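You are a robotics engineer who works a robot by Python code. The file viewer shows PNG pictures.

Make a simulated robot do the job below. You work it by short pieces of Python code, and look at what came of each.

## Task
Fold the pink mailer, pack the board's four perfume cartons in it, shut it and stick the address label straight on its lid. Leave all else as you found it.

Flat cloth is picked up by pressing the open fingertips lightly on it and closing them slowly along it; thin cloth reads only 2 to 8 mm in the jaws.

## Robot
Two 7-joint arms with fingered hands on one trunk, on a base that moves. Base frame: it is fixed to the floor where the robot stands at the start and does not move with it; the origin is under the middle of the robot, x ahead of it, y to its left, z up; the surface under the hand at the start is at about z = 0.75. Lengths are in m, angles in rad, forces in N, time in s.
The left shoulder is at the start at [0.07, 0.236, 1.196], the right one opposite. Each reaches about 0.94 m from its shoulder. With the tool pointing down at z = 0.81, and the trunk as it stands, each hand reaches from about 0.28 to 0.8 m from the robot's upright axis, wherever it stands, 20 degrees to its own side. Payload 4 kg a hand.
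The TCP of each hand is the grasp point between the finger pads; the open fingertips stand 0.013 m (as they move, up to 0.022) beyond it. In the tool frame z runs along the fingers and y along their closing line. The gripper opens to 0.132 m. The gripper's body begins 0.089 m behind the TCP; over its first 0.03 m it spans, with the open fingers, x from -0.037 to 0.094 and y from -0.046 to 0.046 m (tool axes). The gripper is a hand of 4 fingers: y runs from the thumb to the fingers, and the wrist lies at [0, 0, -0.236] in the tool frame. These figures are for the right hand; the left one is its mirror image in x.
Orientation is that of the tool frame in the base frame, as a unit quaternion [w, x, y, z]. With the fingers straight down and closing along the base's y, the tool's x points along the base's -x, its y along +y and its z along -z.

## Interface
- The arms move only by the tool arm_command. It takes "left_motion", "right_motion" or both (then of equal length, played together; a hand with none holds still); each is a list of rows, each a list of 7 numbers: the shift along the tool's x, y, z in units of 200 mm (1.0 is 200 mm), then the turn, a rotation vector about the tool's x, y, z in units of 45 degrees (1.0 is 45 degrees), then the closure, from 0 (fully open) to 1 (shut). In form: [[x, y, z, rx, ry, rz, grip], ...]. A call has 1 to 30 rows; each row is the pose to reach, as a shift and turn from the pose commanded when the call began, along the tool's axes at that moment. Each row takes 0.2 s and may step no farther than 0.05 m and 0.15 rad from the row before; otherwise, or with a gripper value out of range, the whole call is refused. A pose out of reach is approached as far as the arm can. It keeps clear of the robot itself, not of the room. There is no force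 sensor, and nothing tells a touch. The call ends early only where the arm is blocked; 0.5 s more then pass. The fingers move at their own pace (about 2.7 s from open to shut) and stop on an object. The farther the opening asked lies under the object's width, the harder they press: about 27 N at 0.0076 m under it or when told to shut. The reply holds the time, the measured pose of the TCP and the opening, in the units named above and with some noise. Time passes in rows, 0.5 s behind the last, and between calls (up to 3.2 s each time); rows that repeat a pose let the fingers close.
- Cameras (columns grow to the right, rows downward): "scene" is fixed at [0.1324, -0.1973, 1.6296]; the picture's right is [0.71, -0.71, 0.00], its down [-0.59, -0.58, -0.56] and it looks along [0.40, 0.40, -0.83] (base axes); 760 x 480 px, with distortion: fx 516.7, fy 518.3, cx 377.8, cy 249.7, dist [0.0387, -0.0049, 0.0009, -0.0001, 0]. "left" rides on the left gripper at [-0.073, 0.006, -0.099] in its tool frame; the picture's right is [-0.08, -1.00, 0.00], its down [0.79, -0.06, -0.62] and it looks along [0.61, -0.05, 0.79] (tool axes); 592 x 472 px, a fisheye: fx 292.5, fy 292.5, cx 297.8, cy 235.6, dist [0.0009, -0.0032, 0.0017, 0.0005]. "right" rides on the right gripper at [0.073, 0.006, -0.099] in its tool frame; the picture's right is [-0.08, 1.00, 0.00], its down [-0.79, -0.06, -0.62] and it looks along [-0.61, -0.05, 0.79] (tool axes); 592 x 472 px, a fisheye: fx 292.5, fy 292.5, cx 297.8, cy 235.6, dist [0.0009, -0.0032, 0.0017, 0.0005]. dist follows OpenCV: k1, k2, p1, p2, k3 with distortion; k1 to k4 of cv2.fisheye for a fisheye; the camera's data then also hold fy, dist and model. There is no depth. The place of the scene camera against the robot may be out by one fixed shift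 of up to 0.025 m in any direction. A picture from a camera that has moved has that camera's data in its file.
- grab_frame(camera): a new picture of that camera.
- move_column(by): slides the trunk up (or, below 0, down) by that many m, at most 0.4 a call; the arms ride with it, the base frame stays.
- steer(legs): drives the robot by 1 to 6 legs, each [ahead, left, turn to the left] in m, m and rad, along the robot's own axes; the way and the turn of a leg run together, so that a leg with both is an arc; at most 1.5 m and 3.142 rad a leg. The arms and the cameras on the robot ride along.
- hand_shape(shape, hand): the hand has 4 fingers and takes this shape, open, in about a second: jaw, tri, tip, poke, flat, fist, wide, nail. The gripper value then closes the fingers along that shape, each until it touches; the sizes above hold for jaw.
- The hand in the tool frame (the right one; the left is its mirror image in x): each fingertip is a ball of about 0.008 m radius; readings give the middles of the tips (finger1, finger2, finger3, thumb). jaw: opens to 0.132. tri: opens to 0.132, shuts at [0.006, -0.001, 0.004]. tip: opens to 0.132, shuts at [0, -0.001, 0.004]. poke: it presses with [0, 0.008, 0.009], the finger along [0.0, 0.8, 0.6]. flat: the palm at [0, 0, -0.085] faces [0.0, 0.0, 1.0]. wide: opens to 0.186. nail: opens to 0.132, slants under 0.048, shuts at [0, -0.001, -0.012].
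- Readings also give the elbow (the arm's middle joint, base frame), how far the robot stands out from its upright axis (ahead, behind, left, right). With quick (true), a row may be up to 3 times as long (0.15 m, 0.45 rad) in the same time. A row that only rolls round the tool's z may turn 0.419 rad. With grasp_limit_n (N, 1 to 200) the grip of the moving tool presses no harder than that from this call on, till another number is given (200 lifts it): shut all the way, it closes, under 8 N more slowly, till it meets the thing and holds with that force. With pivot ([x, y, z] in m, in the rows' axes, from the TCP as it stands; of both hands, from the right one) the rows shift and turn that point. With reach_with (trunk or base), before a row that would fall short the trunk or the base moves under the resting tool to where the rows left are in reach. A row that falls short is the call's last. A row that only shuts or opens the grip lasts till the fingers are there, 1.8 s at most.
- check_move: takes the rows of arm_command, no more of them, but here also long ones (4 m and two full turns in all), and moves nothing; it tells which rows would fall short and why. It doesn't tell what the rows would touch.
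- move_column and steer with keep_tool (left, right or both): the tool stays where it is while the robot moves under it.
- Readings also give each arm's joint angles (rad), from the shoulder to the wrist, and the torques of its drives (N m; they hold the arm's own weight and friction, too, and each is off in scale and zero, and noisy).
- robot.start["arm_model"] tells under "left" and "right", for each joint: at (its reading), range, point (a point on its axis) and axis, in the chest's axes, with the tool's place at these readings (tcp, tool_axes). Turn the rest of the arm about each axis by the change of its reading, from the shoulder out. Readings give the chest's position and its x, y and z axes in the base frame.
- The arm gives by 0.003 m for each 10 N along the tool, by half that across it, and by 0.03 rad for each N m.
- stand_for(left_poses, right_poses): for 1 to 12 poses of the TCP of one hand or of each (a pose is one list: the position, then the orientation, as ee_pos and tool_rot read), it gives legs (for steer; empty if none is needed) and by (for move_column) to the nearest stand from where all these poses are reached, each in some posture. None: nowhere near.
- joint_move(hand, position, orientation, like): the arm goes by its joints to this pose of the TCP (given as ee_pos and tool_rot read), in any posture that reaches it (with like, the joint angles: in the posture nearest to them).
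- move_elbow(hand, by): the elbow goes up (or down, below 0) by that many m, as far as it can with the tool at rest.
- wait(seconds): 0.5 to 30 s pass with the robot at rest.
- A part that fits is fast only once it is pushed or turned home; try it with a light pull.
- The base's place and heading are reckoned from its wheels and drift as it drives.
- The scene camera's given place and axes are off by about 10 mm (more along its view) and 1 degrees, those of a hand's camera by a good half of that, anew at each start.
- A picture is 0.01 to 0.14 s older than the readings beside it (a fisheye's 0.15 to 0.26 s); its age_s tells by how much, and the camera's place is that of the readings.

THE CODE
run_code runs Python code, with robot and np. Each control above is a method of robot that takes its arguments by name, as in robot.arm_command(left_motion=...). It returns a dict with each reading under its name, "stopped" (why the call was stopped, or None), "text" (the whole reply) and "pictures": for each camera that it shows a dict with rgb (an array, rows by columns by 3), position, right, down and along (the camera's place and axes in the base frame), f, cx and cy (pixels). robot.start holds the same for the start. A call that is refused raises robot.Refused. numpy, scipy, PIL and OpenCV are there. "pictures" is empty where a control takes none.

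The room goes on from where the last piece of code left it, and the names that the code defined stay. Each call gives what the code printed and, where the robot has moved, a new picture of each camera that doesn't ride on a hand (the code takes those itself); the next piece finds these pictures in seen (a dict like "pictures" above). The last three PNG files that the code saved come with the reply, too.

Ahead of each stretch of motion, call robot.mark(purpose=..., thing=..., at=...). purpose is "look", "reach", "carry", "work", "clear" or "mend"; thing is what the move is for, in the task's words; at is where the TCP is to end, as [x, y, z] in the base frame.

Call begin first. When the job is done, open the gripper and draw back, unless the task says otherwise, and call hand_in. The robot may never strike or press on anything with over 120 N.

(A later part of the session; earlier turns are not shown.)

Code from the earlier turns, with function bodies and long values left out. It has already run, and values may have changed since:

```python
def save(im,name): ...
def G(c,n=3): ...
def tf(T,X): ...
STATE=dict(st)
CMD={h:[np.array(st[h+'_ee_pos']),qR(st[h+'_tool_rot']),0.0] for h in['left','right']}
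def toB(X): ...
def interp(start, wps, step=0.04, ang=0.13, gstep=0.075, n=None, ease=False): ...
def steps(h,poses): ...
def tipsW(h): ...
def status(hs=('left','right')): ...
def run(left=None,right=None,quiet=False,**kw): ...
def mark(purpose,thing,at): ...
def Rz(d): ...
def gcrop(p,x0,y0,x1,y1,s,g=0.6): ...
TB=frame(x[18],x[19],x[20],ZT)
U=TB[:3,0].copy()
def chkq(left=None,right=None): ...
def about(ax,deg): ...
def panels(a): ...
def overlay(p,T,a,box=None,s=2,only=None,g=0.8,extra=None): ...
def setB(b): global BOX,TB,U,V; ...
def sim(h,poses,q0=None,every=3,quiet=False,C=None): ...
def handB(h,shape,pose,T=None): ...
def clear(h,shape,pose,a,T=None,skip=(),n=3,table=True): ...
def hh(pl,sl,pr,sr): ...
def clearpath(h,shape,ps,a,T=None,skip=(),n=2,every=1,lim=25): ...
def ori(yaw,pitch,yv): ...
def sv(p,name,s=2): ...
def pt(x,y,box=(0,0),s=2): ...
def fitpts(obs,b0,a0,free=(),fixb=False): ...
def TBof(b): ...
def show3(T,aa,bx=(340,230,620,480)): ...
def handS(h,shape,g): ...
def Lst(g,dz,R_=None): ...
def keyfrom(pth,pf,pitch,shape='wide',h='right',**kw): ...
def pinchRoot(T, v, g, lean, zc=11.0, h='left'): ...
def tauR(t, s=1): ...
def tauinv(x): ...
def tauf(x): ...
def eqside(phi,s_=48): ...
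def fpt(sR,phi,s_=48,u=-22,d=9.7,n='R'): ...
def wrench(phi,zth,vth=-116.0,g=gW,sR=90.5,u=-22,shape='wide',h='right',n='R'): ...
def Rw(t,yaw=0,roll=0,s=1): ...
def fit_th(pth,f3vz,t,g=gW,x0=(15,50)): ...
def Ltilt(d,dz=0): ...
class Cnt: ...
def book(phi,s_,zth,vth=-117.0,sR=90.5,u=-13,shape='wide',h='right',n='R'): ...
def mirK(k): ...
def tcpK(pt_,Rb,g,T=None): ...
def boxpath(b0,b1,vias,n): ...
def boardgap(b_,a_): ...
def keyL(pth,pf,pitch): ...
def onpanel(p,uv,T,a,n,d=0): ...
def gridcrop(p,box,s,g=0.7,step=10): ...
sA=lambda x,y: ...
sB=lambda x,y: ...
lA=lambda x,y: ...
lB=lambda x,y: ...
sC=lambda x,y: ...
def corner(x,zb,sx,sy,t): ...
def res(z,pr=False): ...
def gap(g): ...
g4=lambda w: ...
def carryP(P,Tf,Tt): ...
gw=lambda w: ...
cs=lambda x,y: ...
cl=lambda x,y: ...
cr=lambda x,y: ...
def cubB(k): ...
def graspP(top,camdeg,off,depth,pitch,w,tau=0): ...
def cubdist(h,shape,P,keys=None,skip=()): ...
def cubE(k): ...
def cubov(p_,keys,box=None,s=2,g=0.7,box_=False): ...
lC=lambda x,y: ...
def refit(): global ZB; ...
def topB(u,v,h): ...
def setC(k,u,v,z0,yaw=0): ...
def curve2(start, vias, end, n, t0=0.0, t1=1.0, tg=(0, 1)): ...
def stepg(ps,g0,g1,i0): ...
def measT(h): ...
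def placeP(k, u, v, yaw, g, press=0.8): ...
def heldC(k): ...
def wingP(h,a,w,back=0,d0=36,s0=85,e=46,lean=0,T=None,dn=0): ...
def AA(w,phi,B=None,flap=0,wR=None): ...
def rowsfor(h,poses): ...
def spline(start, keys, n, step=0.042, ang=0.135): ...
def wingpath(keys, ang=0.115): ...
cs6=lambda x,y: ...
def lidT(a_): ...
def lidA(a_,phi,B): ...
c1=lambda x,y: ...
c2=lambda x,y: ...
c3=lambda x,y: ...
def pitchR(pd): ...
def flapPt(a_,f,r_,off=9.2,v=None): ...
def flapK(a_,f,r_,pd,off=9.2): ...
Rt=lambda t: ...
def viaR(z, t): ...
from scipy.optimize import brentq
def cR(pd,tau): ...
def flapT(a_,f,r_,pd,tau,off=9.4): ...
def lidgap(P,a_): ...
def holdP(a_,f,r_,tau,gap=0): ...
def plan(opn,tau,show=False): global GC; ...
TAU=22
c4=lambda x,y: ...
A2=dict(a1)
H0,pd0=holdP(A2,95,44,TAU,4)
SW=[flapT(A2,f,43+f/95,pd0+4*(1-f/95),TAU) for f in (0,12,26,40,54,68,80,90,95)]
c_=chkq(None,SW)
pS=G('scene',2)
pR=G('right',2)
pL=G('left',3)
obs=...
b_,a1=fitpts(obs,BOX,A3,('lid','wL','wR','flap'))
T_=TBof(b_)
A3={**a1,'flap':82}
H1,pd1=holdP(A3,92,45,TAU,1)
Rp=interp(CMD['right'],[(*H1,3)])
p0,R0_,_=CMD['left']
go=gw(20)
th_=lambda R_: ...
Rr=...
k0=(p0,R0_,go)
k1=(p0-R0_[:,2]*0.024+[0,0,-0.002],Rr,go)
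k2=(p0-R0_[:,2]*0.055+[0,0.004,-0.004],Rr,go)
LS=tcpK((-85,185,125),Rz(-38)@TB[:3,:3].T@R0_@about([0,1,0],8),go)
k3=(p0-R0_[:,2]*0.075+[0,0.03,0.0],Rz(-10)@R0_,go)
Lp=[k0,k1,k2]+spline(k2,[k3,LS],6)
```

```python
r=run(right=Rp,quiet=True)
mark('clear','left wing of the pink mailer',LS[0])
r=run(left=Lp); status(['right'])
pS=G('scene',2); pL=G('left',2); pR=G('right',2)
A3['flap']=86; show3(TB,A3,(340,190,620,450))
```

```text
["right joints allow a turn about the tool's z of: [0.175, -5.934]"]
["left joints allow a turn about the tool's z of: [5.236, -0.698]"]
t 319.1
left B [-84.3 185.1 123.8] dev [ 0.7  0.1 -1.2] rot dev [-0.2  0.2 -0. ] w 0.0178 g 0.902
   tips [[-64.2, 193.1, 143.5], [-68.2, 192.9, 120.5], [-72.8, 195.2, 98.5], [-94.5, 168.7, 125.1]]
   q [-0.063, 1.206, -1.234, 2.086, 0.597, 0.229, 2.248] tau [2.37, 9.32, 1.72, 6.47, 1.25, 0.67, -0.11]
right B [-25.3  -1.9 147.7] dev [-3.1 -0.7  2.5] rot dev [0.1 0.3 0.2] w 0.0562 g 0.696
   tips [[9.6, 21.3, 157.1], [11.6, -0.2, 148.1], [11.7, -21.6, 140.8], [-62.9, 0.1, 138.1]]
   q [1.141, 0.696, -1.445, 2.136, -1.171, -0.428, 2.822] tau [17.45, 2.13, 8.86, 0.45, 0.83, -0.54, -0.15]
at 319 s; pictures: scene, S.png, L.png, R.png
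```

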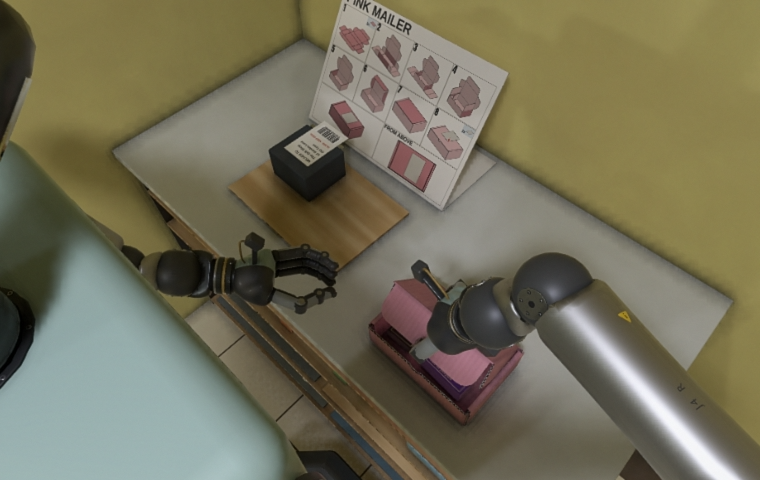

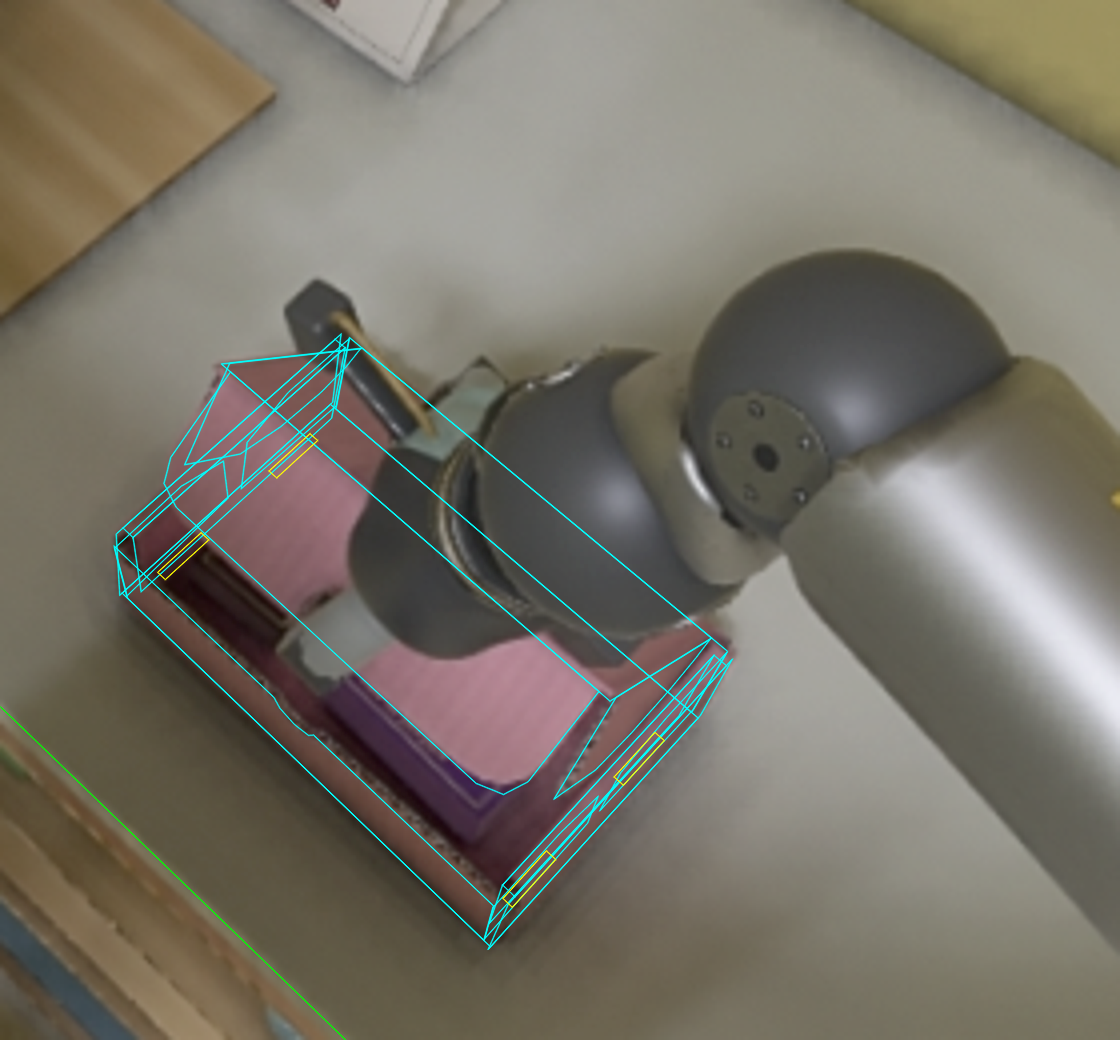

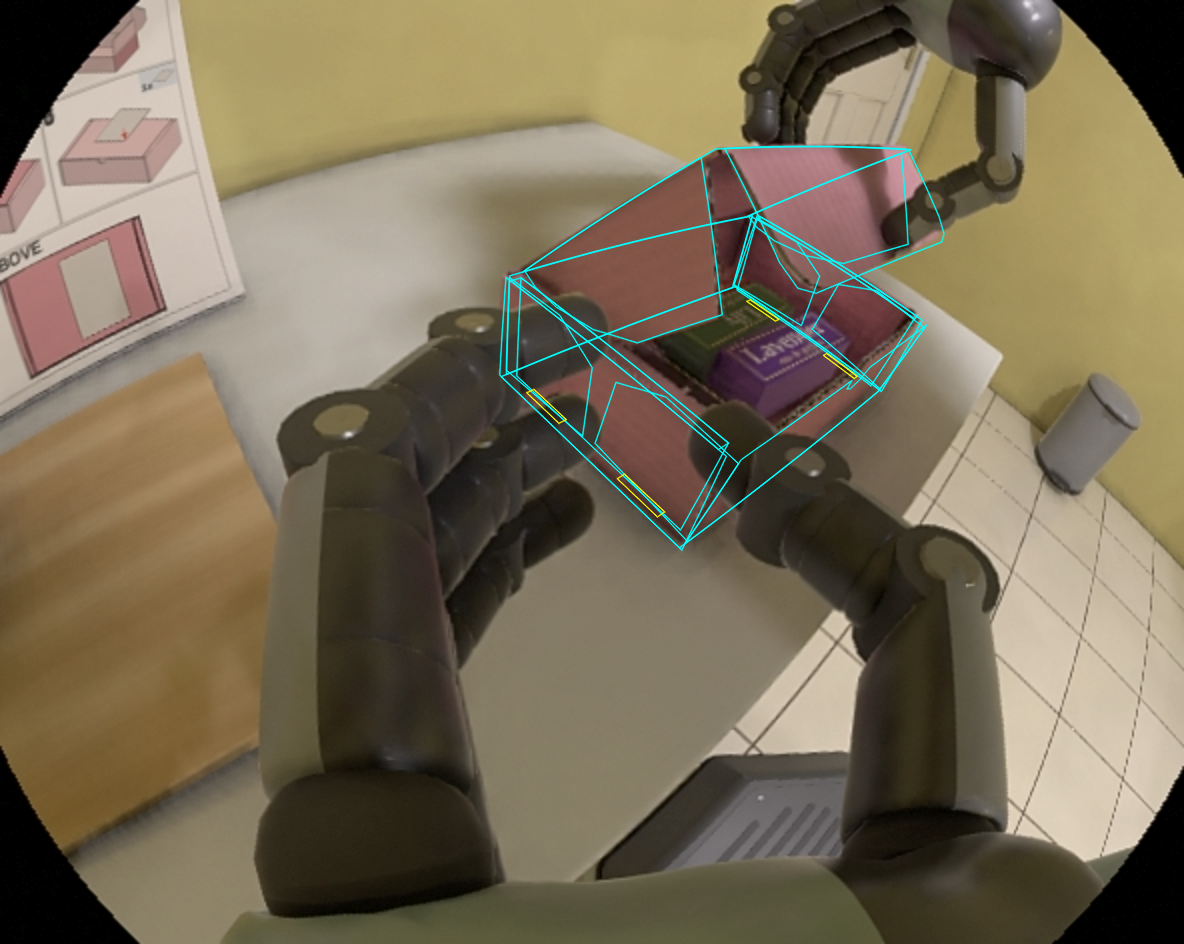

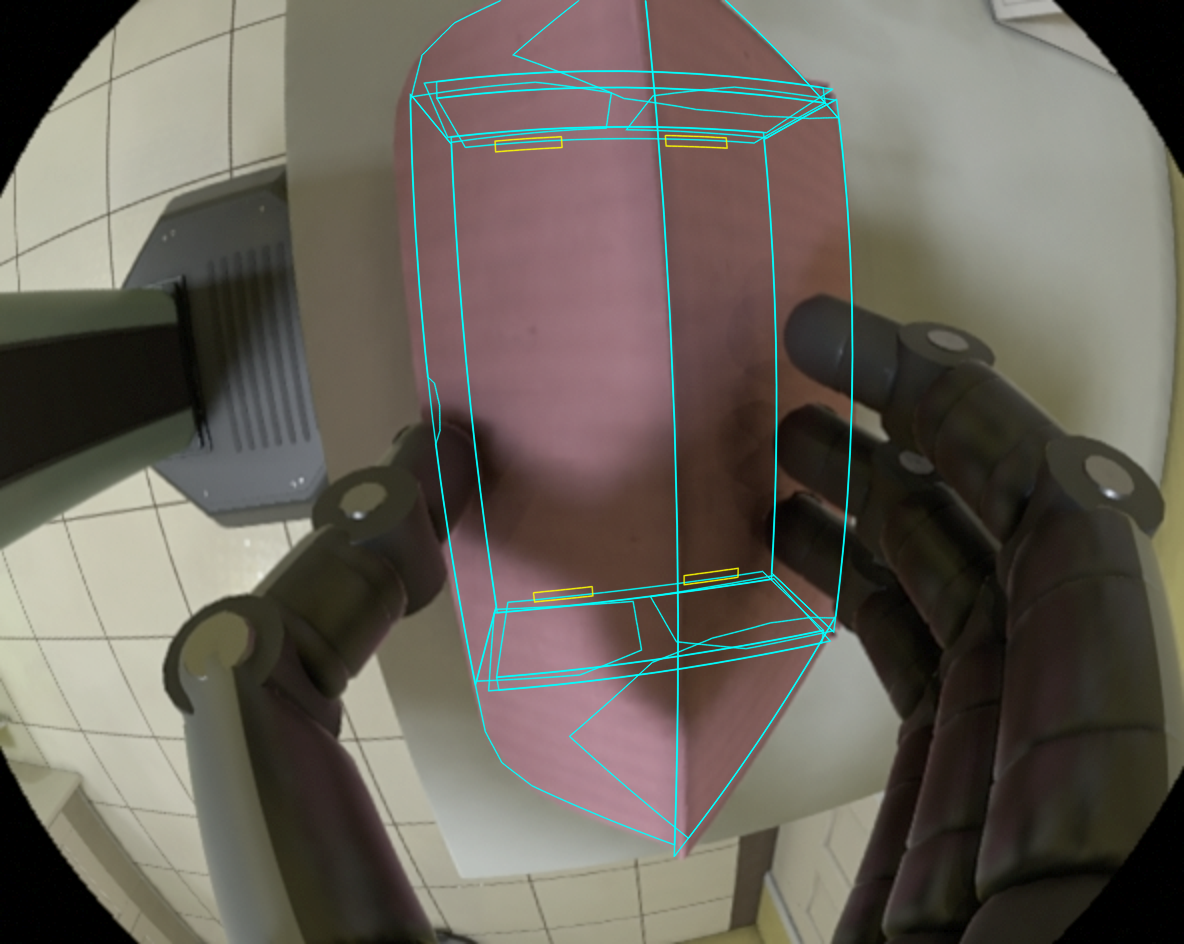

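```python
obs=[(pL,cl(722,150),'lid',(135,97)),(pL,cl(908,149),'lid',(135,-97)),(pL,cl(726,315),'wL',(53.5,-109.5)),(pL,cl(922,325),'F',(63.5,105)),(pL,cl(510,275),'B',(62,105)),(pR,cl(684,856),'lid',(135,-97)),(pR,cl(832,92),'B',(62,105)),(pR,cl(833,636),'B',(62,-105)),(pS,c4(500,907),'F',(63.5,105)),(pS,c4(116,548),'F',(63.5,-105)),(pS,c4(615,703),'lid',(135,-97)),(pS,c4(563,797),'wR',(53.5,109.5)),(pS,c4(218,368),'lid',(135,97))]
b_,a1=fitpts(obs,BOX,A3,('lid','B','wL','wR')); print(b_,{k:a1[k] for k in('B','lid','wL','wR','flap')},'phi',180-a1['B']-a1['lid'])
setB(b_); A3=dict(a1); BIAS=np.array([0.003,0,-0.0022])
def shiftP(P,d): return (P[0]+d,P[1],P[2])
KK=((44,91,45.5,0.4),(40,96,46,0.7),(35.5,100,46,1),(31,102,46,1),(27,103,46,1))
Rp=[shiftP(holdP(lidA(A3,phi,87.5),f,r_,TAU)[0],BIAS*k_) for phi,f,r_,k_ in KK]
print(steps('right',Rp)); c_=chkq(None,Rp); print(c_); assert c_.startswith('every')
mark('work','lid of the pink mailer',Rp[-1][0])
r=run(right=Rp)
pS=G('scene',2); pL=G('left',3); pR=G('right',2)
A4={**lidA(A3,27,87.5),'flap':102}; show3(TB,A4,(340,190,620,450)); save(overlay(pL,TB,A4,(240,60,500,290),5,g=0.6),'/tmp/L.png')
```

```text
res [0.6 1.  0.2 2.3 0.9 1.3 2.1 2.7 0.9 0.6 1.1 1.5 0.9]
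[ 0.4498 -0.0361 -0.9764] {'B': 87.7, 'lid': 45.8, 'wL': 90.6, 'wR': 86.3, 'flap': 86} phi 46.5
(np.float64(0.010891962879190639), np.float64(0.09124060613583827))
every row is in reach
["right joints allow a turn about the tool's z of: [2.269, -5.76]"]
t 320.6
right B [-36.   -0.8 103.4] dev [-1.4  0.4  1.8] rot dev [-0.2  0.3 -0.1] w 0.0561 g 0.696
   tips [[-6.4, 22.3, 124.1], [-1.4, 0.8, 116.5], [4.3, -20.5, 108.9], [-66.5, 0.4, 81.8]]
   q [0.911, 0.791, -1.597, 2.243, -0.614, -0.955, 2.272] tau [13.64, 3.57, 6.9, 2.87, 0.92, -0.41, -0.09]
at 321 s; pictures: scene, S.png, R.png, L.png
```

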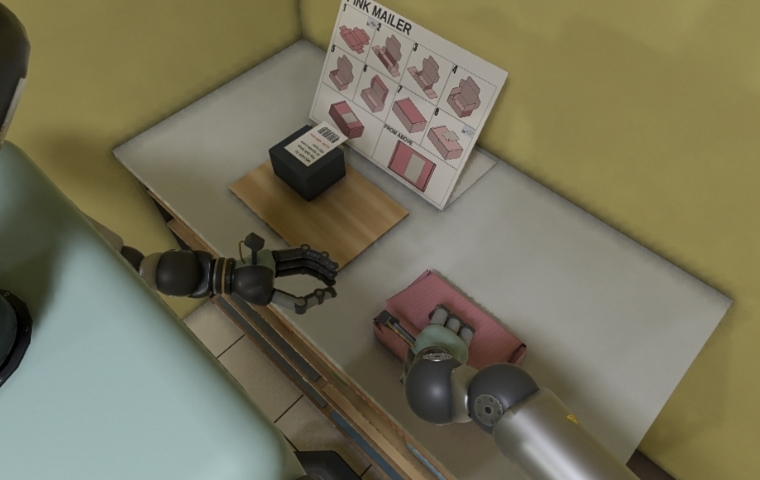

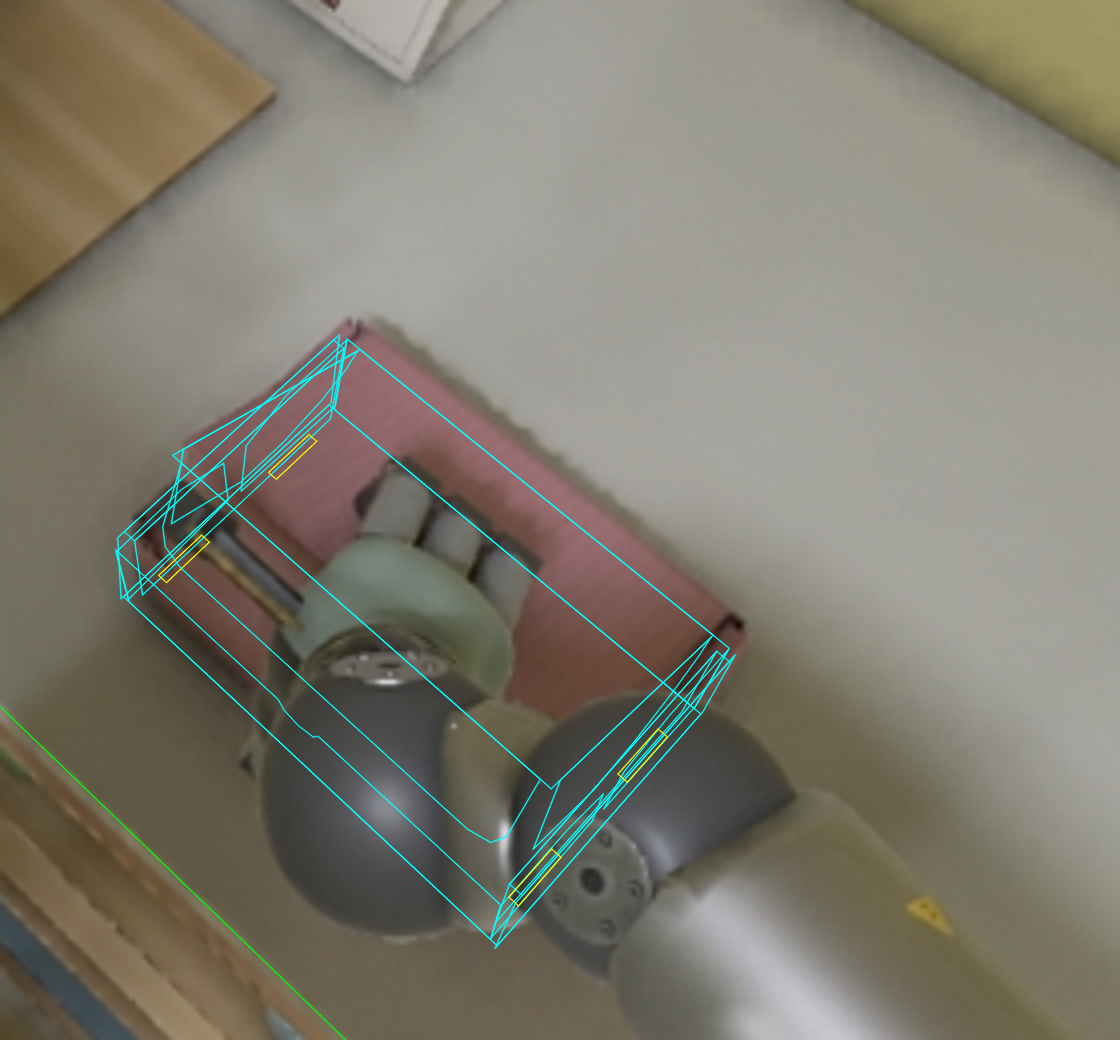

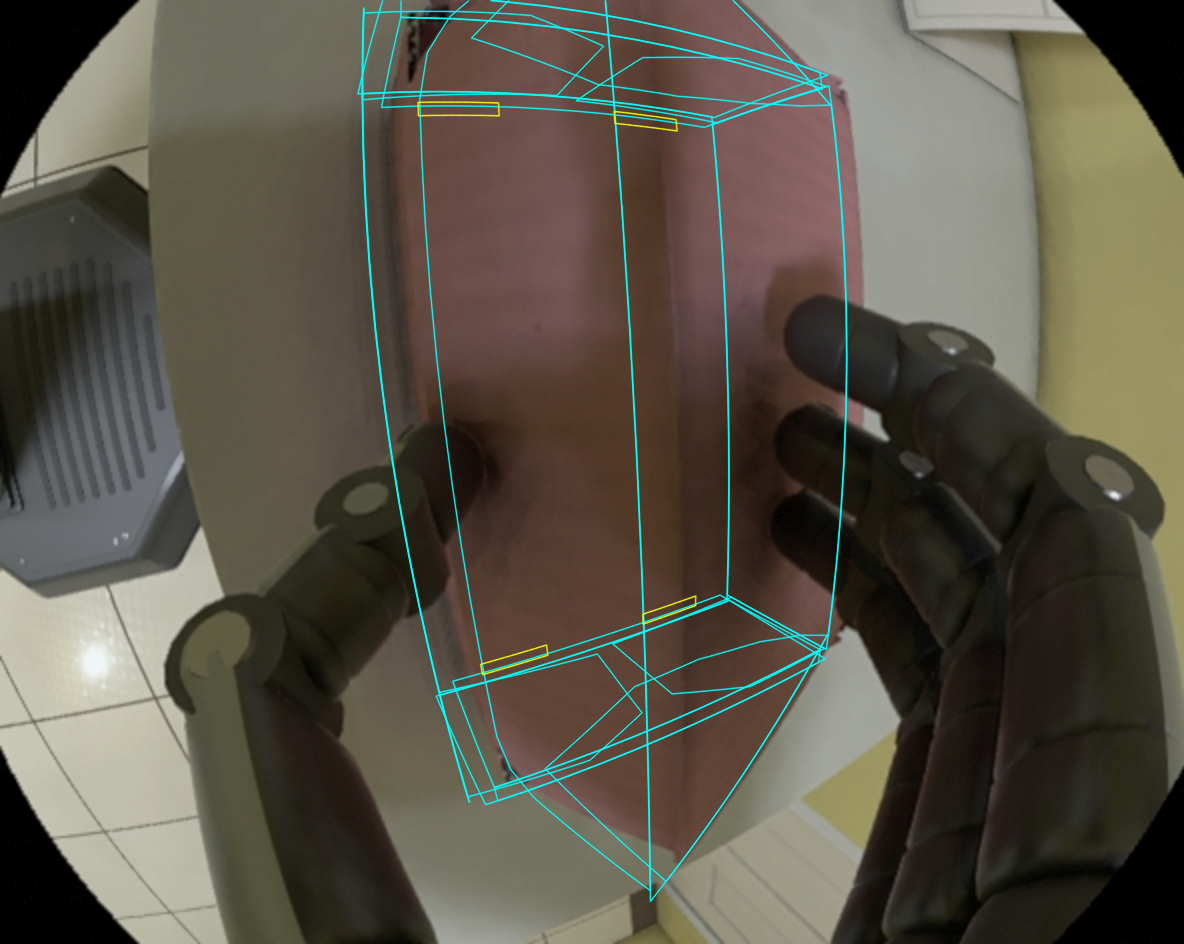

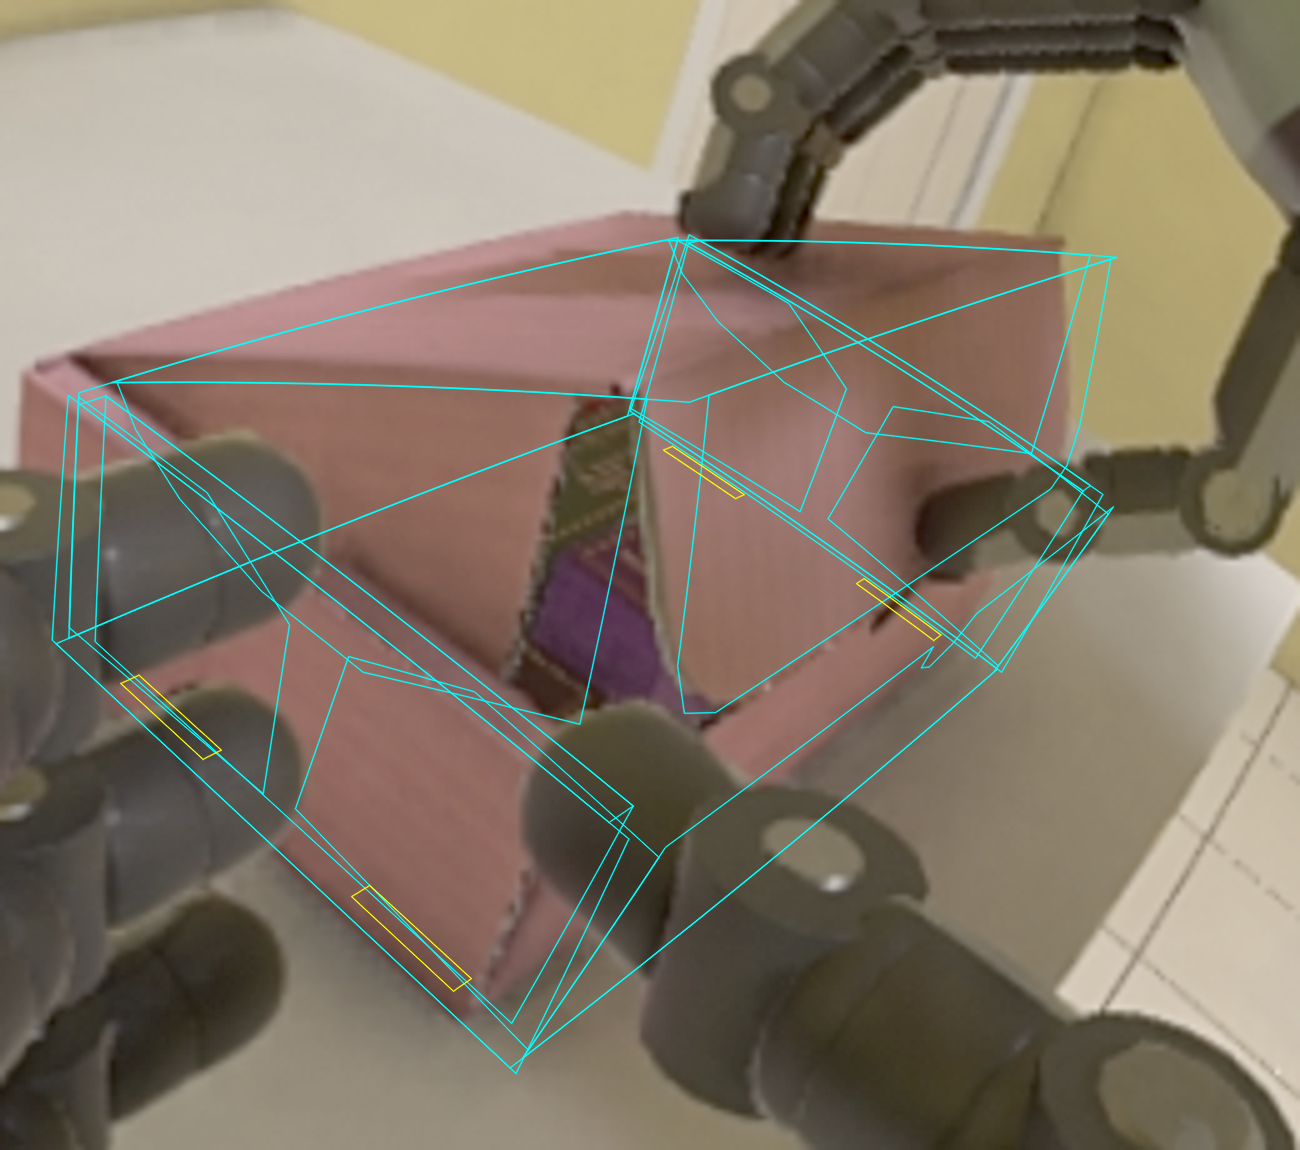

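```python
pL=G('left',5); pR=G('right',4)
save(gcrop(pL,330,90,490,270,8,0.55),'/tmp/L.png'); save(gcrop(pR,150,0,450,440,3,0.5),'/tmp/R.png')
cl5=lambda x,y:pt(x,y,(240,60),5)
obs=[(pL,cl5(615,385),'lid',(135,97)),(pL,cl5(1062,240),'lid',(135,-97)),(pL,cl5(72,358),'lid',(0,97,-1.7)),(pL,cl5(625,213),'B',(62,-103)),(pL,cl5(478,1012),'base',(-70.5,110,-1.7)),(pL,cl5(25,372),'sL',(63,-70.5)),(pR,cl(678,860),'lid',(135,-97)),(pR,cl(841,95),'B',(62,105)),(pR,cl(840,632),'B',(62,-105)),(pR,cl(507,778),'F',(63.5,105)),(pS,c4(358,323),'B',(62,105)),(pS,c4(738,622),'B',(62,-105)),(pS,c4(137,530),'F',(63.5,-105)),(pS,c4(183,443),'lid',(135,97))]
b_,a1=fitpts(obs,BOX,A4,('lid','B')); print(b_,{k:a1[k] for k in('B','lid','wL','wR','flap')},'phi',180-a1['B']-a1['lid'])
T_=TBof(b_); X=(tipsW('right')-T_[:3,3])@T_[:3,:3]*1000; print(np.round(X,1))
for f in (85,90,95):
    Tp=panels({**a1,'flap':f})['flap'][0]; print(f,np.round((X[3]-Tp[:3,3])@Tp[:3,:3],1),'tip',np.round(tf(Tp,[57,0,0]),1))
Tp=panels(a1)['lid'][0]; print(np.round((X-Tp[:3,3])@Tp[:3,:3],1)); print('F top',np.round(tf(panels(a1)['F'][0],[63.5,0,0]),1))
save(overlay(pL,T_,{**a1,'flap':90},(240,60,500,290),5,g=0.6),'/tmp/l.png')
```

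```text
res [1.9 2.3 1.1 3.  6.1 0.2 2.6 4.  3.4 3.4 1.  2.2 0.9 1.5]
[ 0.4633 -0.035  -0.2504] {'B': 88.7, 'lid': 66.0, 'wL': 90.6, 'wR': 86.3, 'flap': 102} phi 25.299999999999997
[[-19.6  21.2 124.1]
 [-14.9  -0.4 116.5]
 [ -9.4 -21.7 108.9]
 [-79.9   0.1  81.8]]
85 [48.4  0.1 -4.4] tip [-80.4   0.   72.2]
90 [47.9  0.1 -8.6] tip [-76.    0.   69.8]
95 [ 46.9   0.1 -12.8] tip [-71.4   0.   67.9]
[[107.2  21.2 -16.2]
 [ 99.7  -0.4 -11.3]
 [ 91.5 -21.7  -6.8]
 [143.6   0.1  47.9]]
F top [-75.1   0.   64.9]
at 321 s; pictures: L.png, R.png, l.png
```

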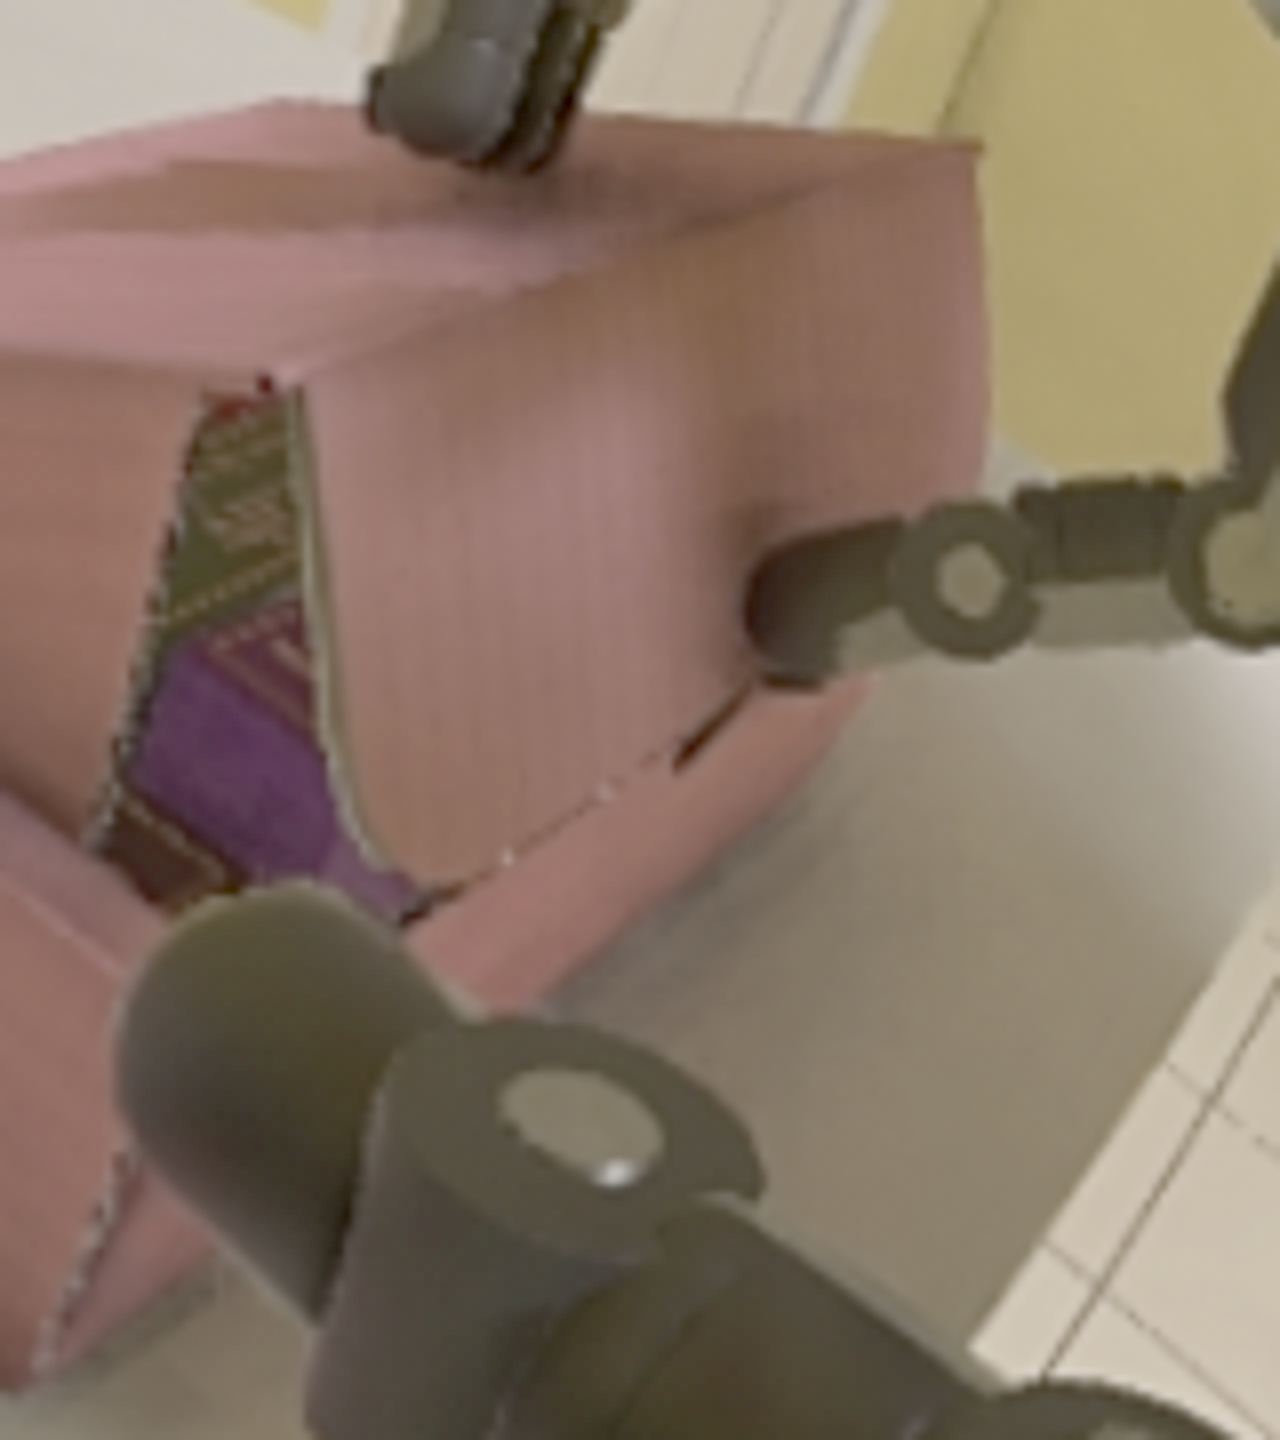

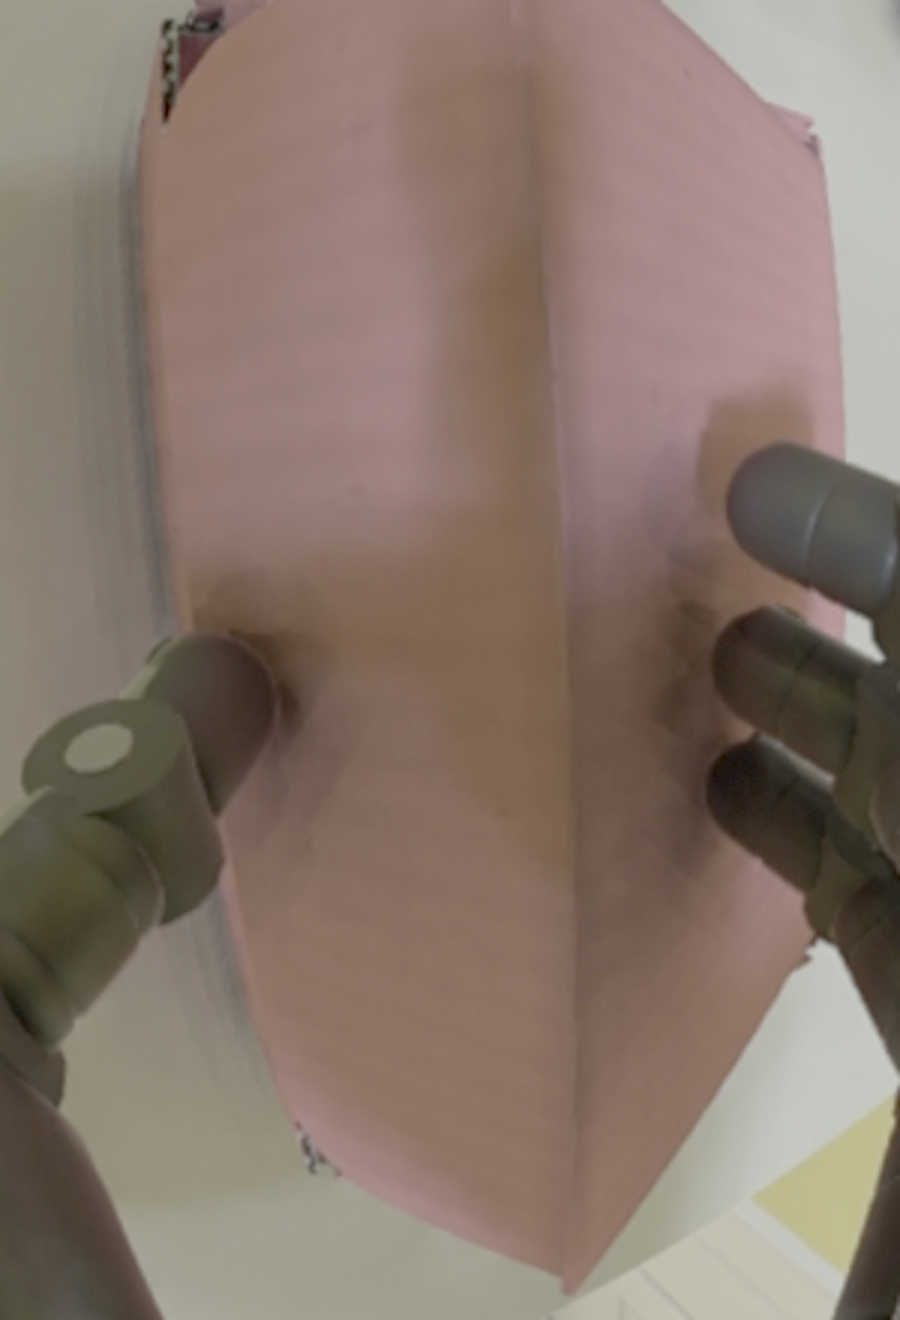

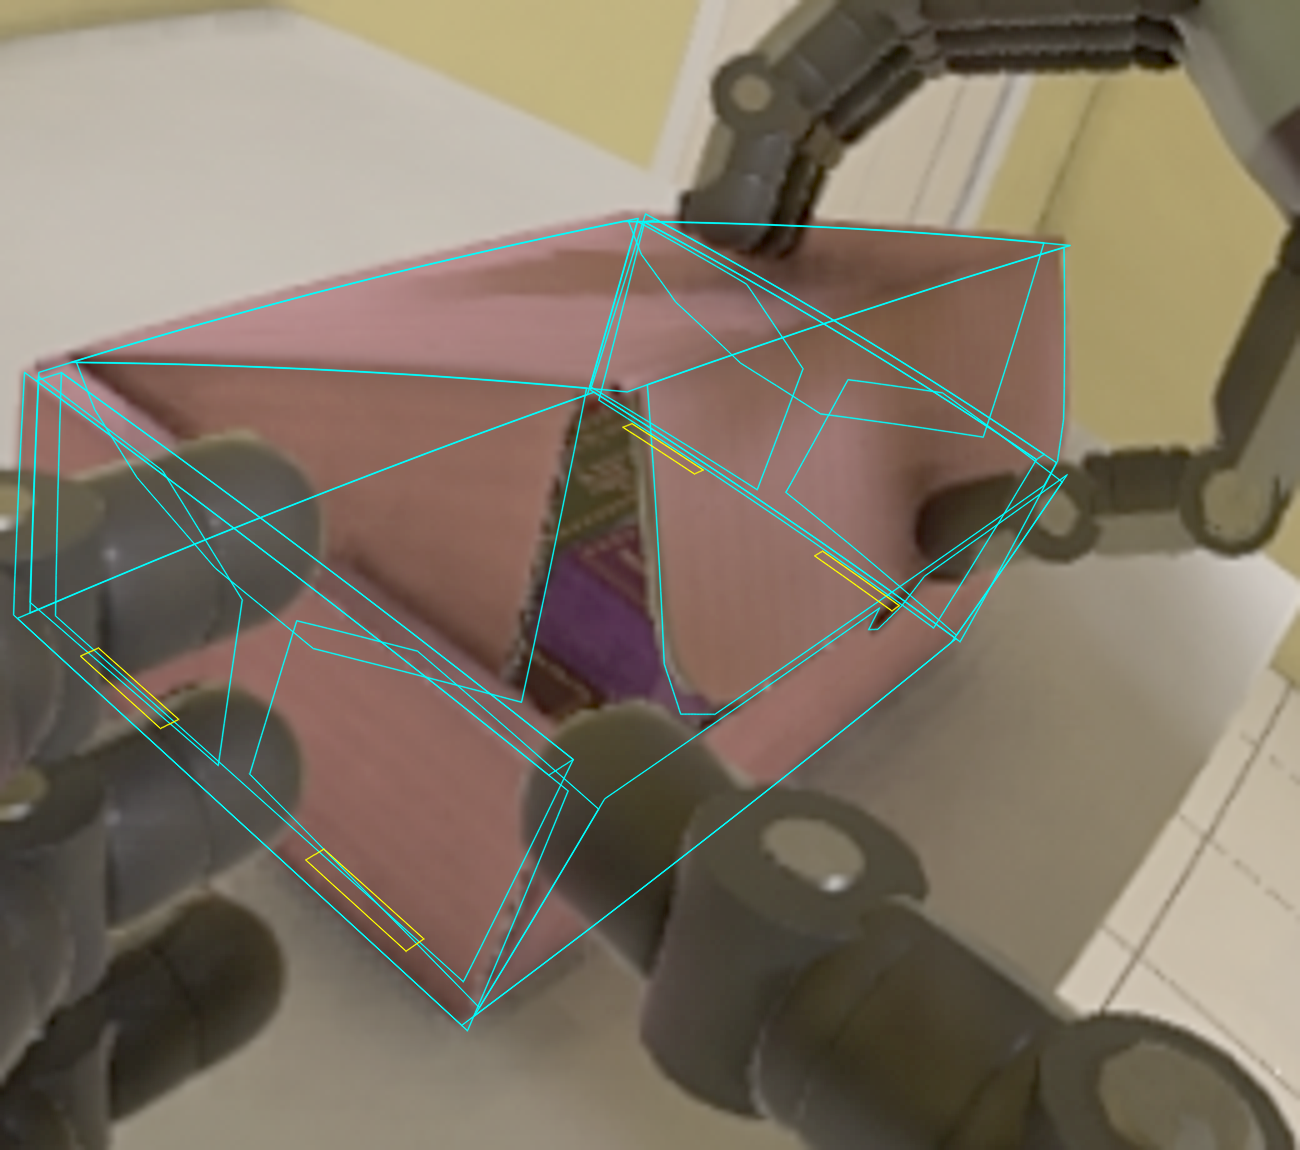

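```python
setB(b_); A4={**a1,'flap':90}; go=CMD['left'][2]
def LR(yaw,el): y_=np.radians(yaw); return ori(-90+yaw,el,[np.cos(y_),np.sin(y_),0])
Rb=LR(-5,22); print(np.round(Rb,2))
ub=brentq(lambda u:dict(clear('left','wide',tcpK((u,-42,37),Rb,go),A4,n=20))['B'][0]-0.6,105,150,xtol=0.1); BK=tcpK((ub,-42,37),Rb,go); print(ub,clear('left','wide',BK,A4,n=4))
X,r_,N_=handB('left','wide',BK); i=(X[:,0]-r_).argmin(); print(N_[i],np.round(X[i]))
k1=tcpK((20,195,115),LR(25,15),go); k2=tcpK((130,150,80),LR(5,20),go); k3=tcpK((ub+14,20,45),LR(-4,22),go); k4=tcpK((ub+8,-36,38),Rb,go)
Lp=spline(CMD['left'],[k1,k2,k3,k4],13)+[BK]
clearpath('left','wide',Lp,A4,lim=30,n=2); RM=(np.array(STATE['right_ee_pos']),CMD['right'][1],CMD['right'][2]); print(hh(Lp,'wide',[RM],'wide'),steps('left',Lp),chkq(Lp)); sim('left',Lp,every=3)
print([cubdist('left','wide',P,['disp'])[0][1][0] for P in Lp]); W=handB('left','wide',BK,np.eye(4)); print('max x',(W[0][:,0]+W[1]).max())
```

```text
[[ 0.03  1.   -0.08]
 [ 0.37 -0.09 -0.92]
 [-0.93 -0.   -0.37]]
126.39778694673667 [('B', (0.6, 'thP')), ('lid', (4.3, 'thP')), ('table', (5.8, 'f3tip')), ('wL', (23.6, 'body'))]
thP [85.  4. 54.]
  8 [('sL', 28.1, 'thM'), ('B', 30.1, 'thM')]
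  9 [('sL', 11.6, 'thP'), ('B', 11.8, 'thP')]
  10 [('B', 12.9, 'thP'), ('lid', 13.4, 'thP')]
  11 [('table', 10.5, 'f3tip'), ('B', 12.8, 'thP')]
  12 [('table', 6.8, 'f3tip'), ('B', 8.6, 'thP')]
  13 [('B', 0.6, 'thP'), ('lid', 4.3, 'thP')]
(94.0, 13, 'thP', 'f3tip') (np.float64(0.03974661271864622), np.float64(0.10855451734763058)) every row is in reach
0 [ 0.04  1.22 -1.17  2.01  0.41  0.28  2.31] 0.0 elbow [0.09 0.55 1.15]
3 [ 0.36  1.07 -1.03  1.67 -0.2   0.54  2.26] 0.0 elbow [0.15 0.53 1.12]
6 [ 0.85  0.65 -1.26  0.97 -0.74  0.83  1.93] 0.0 elbow [0.3  0.42 1.11]
9 [ 0.98  0.32 -1.48  0.59 -0.77  0.97  1.85] 0.0 elbow [0.35 0.31 1.11]
12 [ 1.    0.06 -1.7   0.38 -0.5   1.05  2.09] 0.0 elbow [0.36 0.22 1.11]
13 [ 0.99  0.09 -1.64  0.45 -0.56  0.99  2.04] 0.0 elbow [0.36 0.23 1.1 ]
[186.2, 155.5, 120.6, 90.0, 50.8, 34.0, 34.6, 40.7, 58.5, 87.4, 120.7, 152.3, 184.4, 190.0]
max x 664.544181209231
at 321 s; pictures: scene
```

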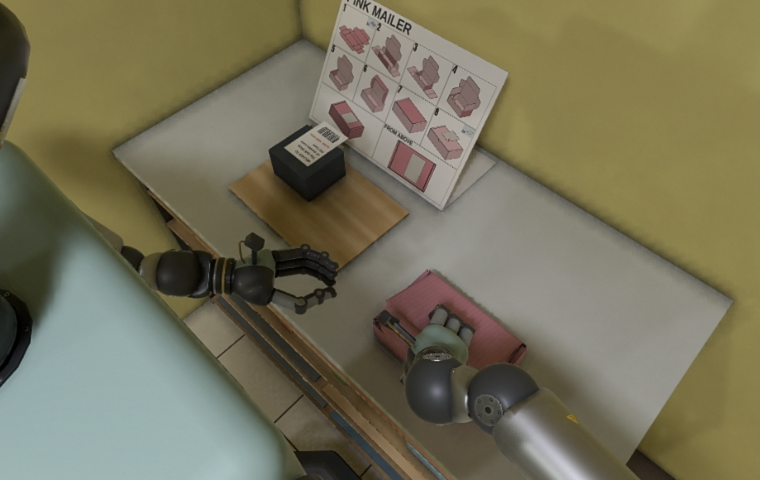

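```python
Rb=LR(-2,32)
ub=brentq(lambda u:dict(clear('left','wide',tcpK((u,-26,34),Rb,go),A4,n=20))['B'][0]-0.6,105,150,xtol=0.1); BK=tcpK((ub,-26,34),Rb,go); print(ub,clear('left','wide',BK,A4,n=4))
X,r_,N_=handB('left','wide',BK); i=(X[:,0]-r_).argmin(); print(N_[i],np.round(X[i]))
k1=tcpK((20,185,120),LR(27,22),go); k2=tcpK((125,135,92),LR(8,32),go); k3=tcpK((ub+16,25,48),LR(0,32),go); k4=tcpK((ub+8,-22,35),Rb,go)
Lp=spline(CMD['left'],[k1,k2,k3,k4],12)+[(BK[0]+0.002*U,BK[1],go),BK]
clearpath('left','wide',Lp,A4,lim=20,n=2); c_=chkq(Lp); print(hh(Lp,'wide',[RM],'wide'),steps('left',Lp),c_)
dd=[cubdist('left','wide',P,['disp'])[0][1][0] for P in Lp]; print(min(dd),max((lambda W:(W[0][:,0]+W[1]).max())(handB('left','wide',P,np.eye(4))) for P in Lp))
assert c_.startswith('every') and min(dd)>50
mark('mend','pink mailer (steady it from behind)',BK[0])
r=run(left=Lp); status(['right'])
pS=G('scene',2); pL=G('left',3); pR=G('right',2)
show3(TB,A4,(340,190,620,450))
```

```text
128.9774164979757 [('B', (0.6, 'thP')), ('lid', (2.3, 'thP')), ('table', (3.8, 'f3tip')), ('wL', (24.0, 'body'))]
thP [85. 15. 58.]
  9 [('B', 17.5, 'thP'), ('lid', 17.6, 'thP')]
  10 [('table', 13.6, 'f3tip'), ('B', 15.0, 'thP')]
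  11 [('table', 4.8, 'f3tip'), ('B', 8.6, 'thP')]
  12 [('B', 2.6, 'thP'), ('table', 3.8, 'f3tip')]
  13 [('B', 0.6, 'thP'), ('lid', 2.3, 'thP')]
(94.9, 13, 'thP', 'f3tip') (np.float64(0.03951841141299692), np.float64(0.11163171538754127)) every row is in reach
92.1 665.403238989442
["left joints allow a turn about the tool's z of: [6.109, -1.745]"]
t 323.7
left B [131.7 -26.5  35.1] dev [ 2.7 -0.5  1.1] rot dev [-0.1  0.1 -0. ] w 0.0168 g 0.902
   tips [[148.6, -43.7, 51.4], [148.2, -32.7, 30.9], [149.2, -20.1, 12.2], [113.4, -28.3, 33.6]]
   q [0.997, 0.253, -1.504, 0.799, -0.682, 0.604, 2.047] tau [17.88, -2.29, 2.82, 3.2, -0.3, 0.83, -0.08]
right B [-49.5  -2.8 103.4] dev [-1.4 -0.9  1.8] rot dev [ 0.1  0.2 -0.2] w 0.0561 g 0.696
   tips [[-19.5, 19.7, 124.3], [-14.9, -1.8, 116.6], [-12.4, -23.0, 108.9], [-80.5, -0.9, 81.7]]
   q [0.909, 0.796, -1.599, 2.251, -0.609, -0.958, 2.267] tau [14.58, 3.89, 7.1, 3.49, 1.03, -0.62, 0.08]
at 324 s; pictures: scene, S.png, L.png, R.png
```

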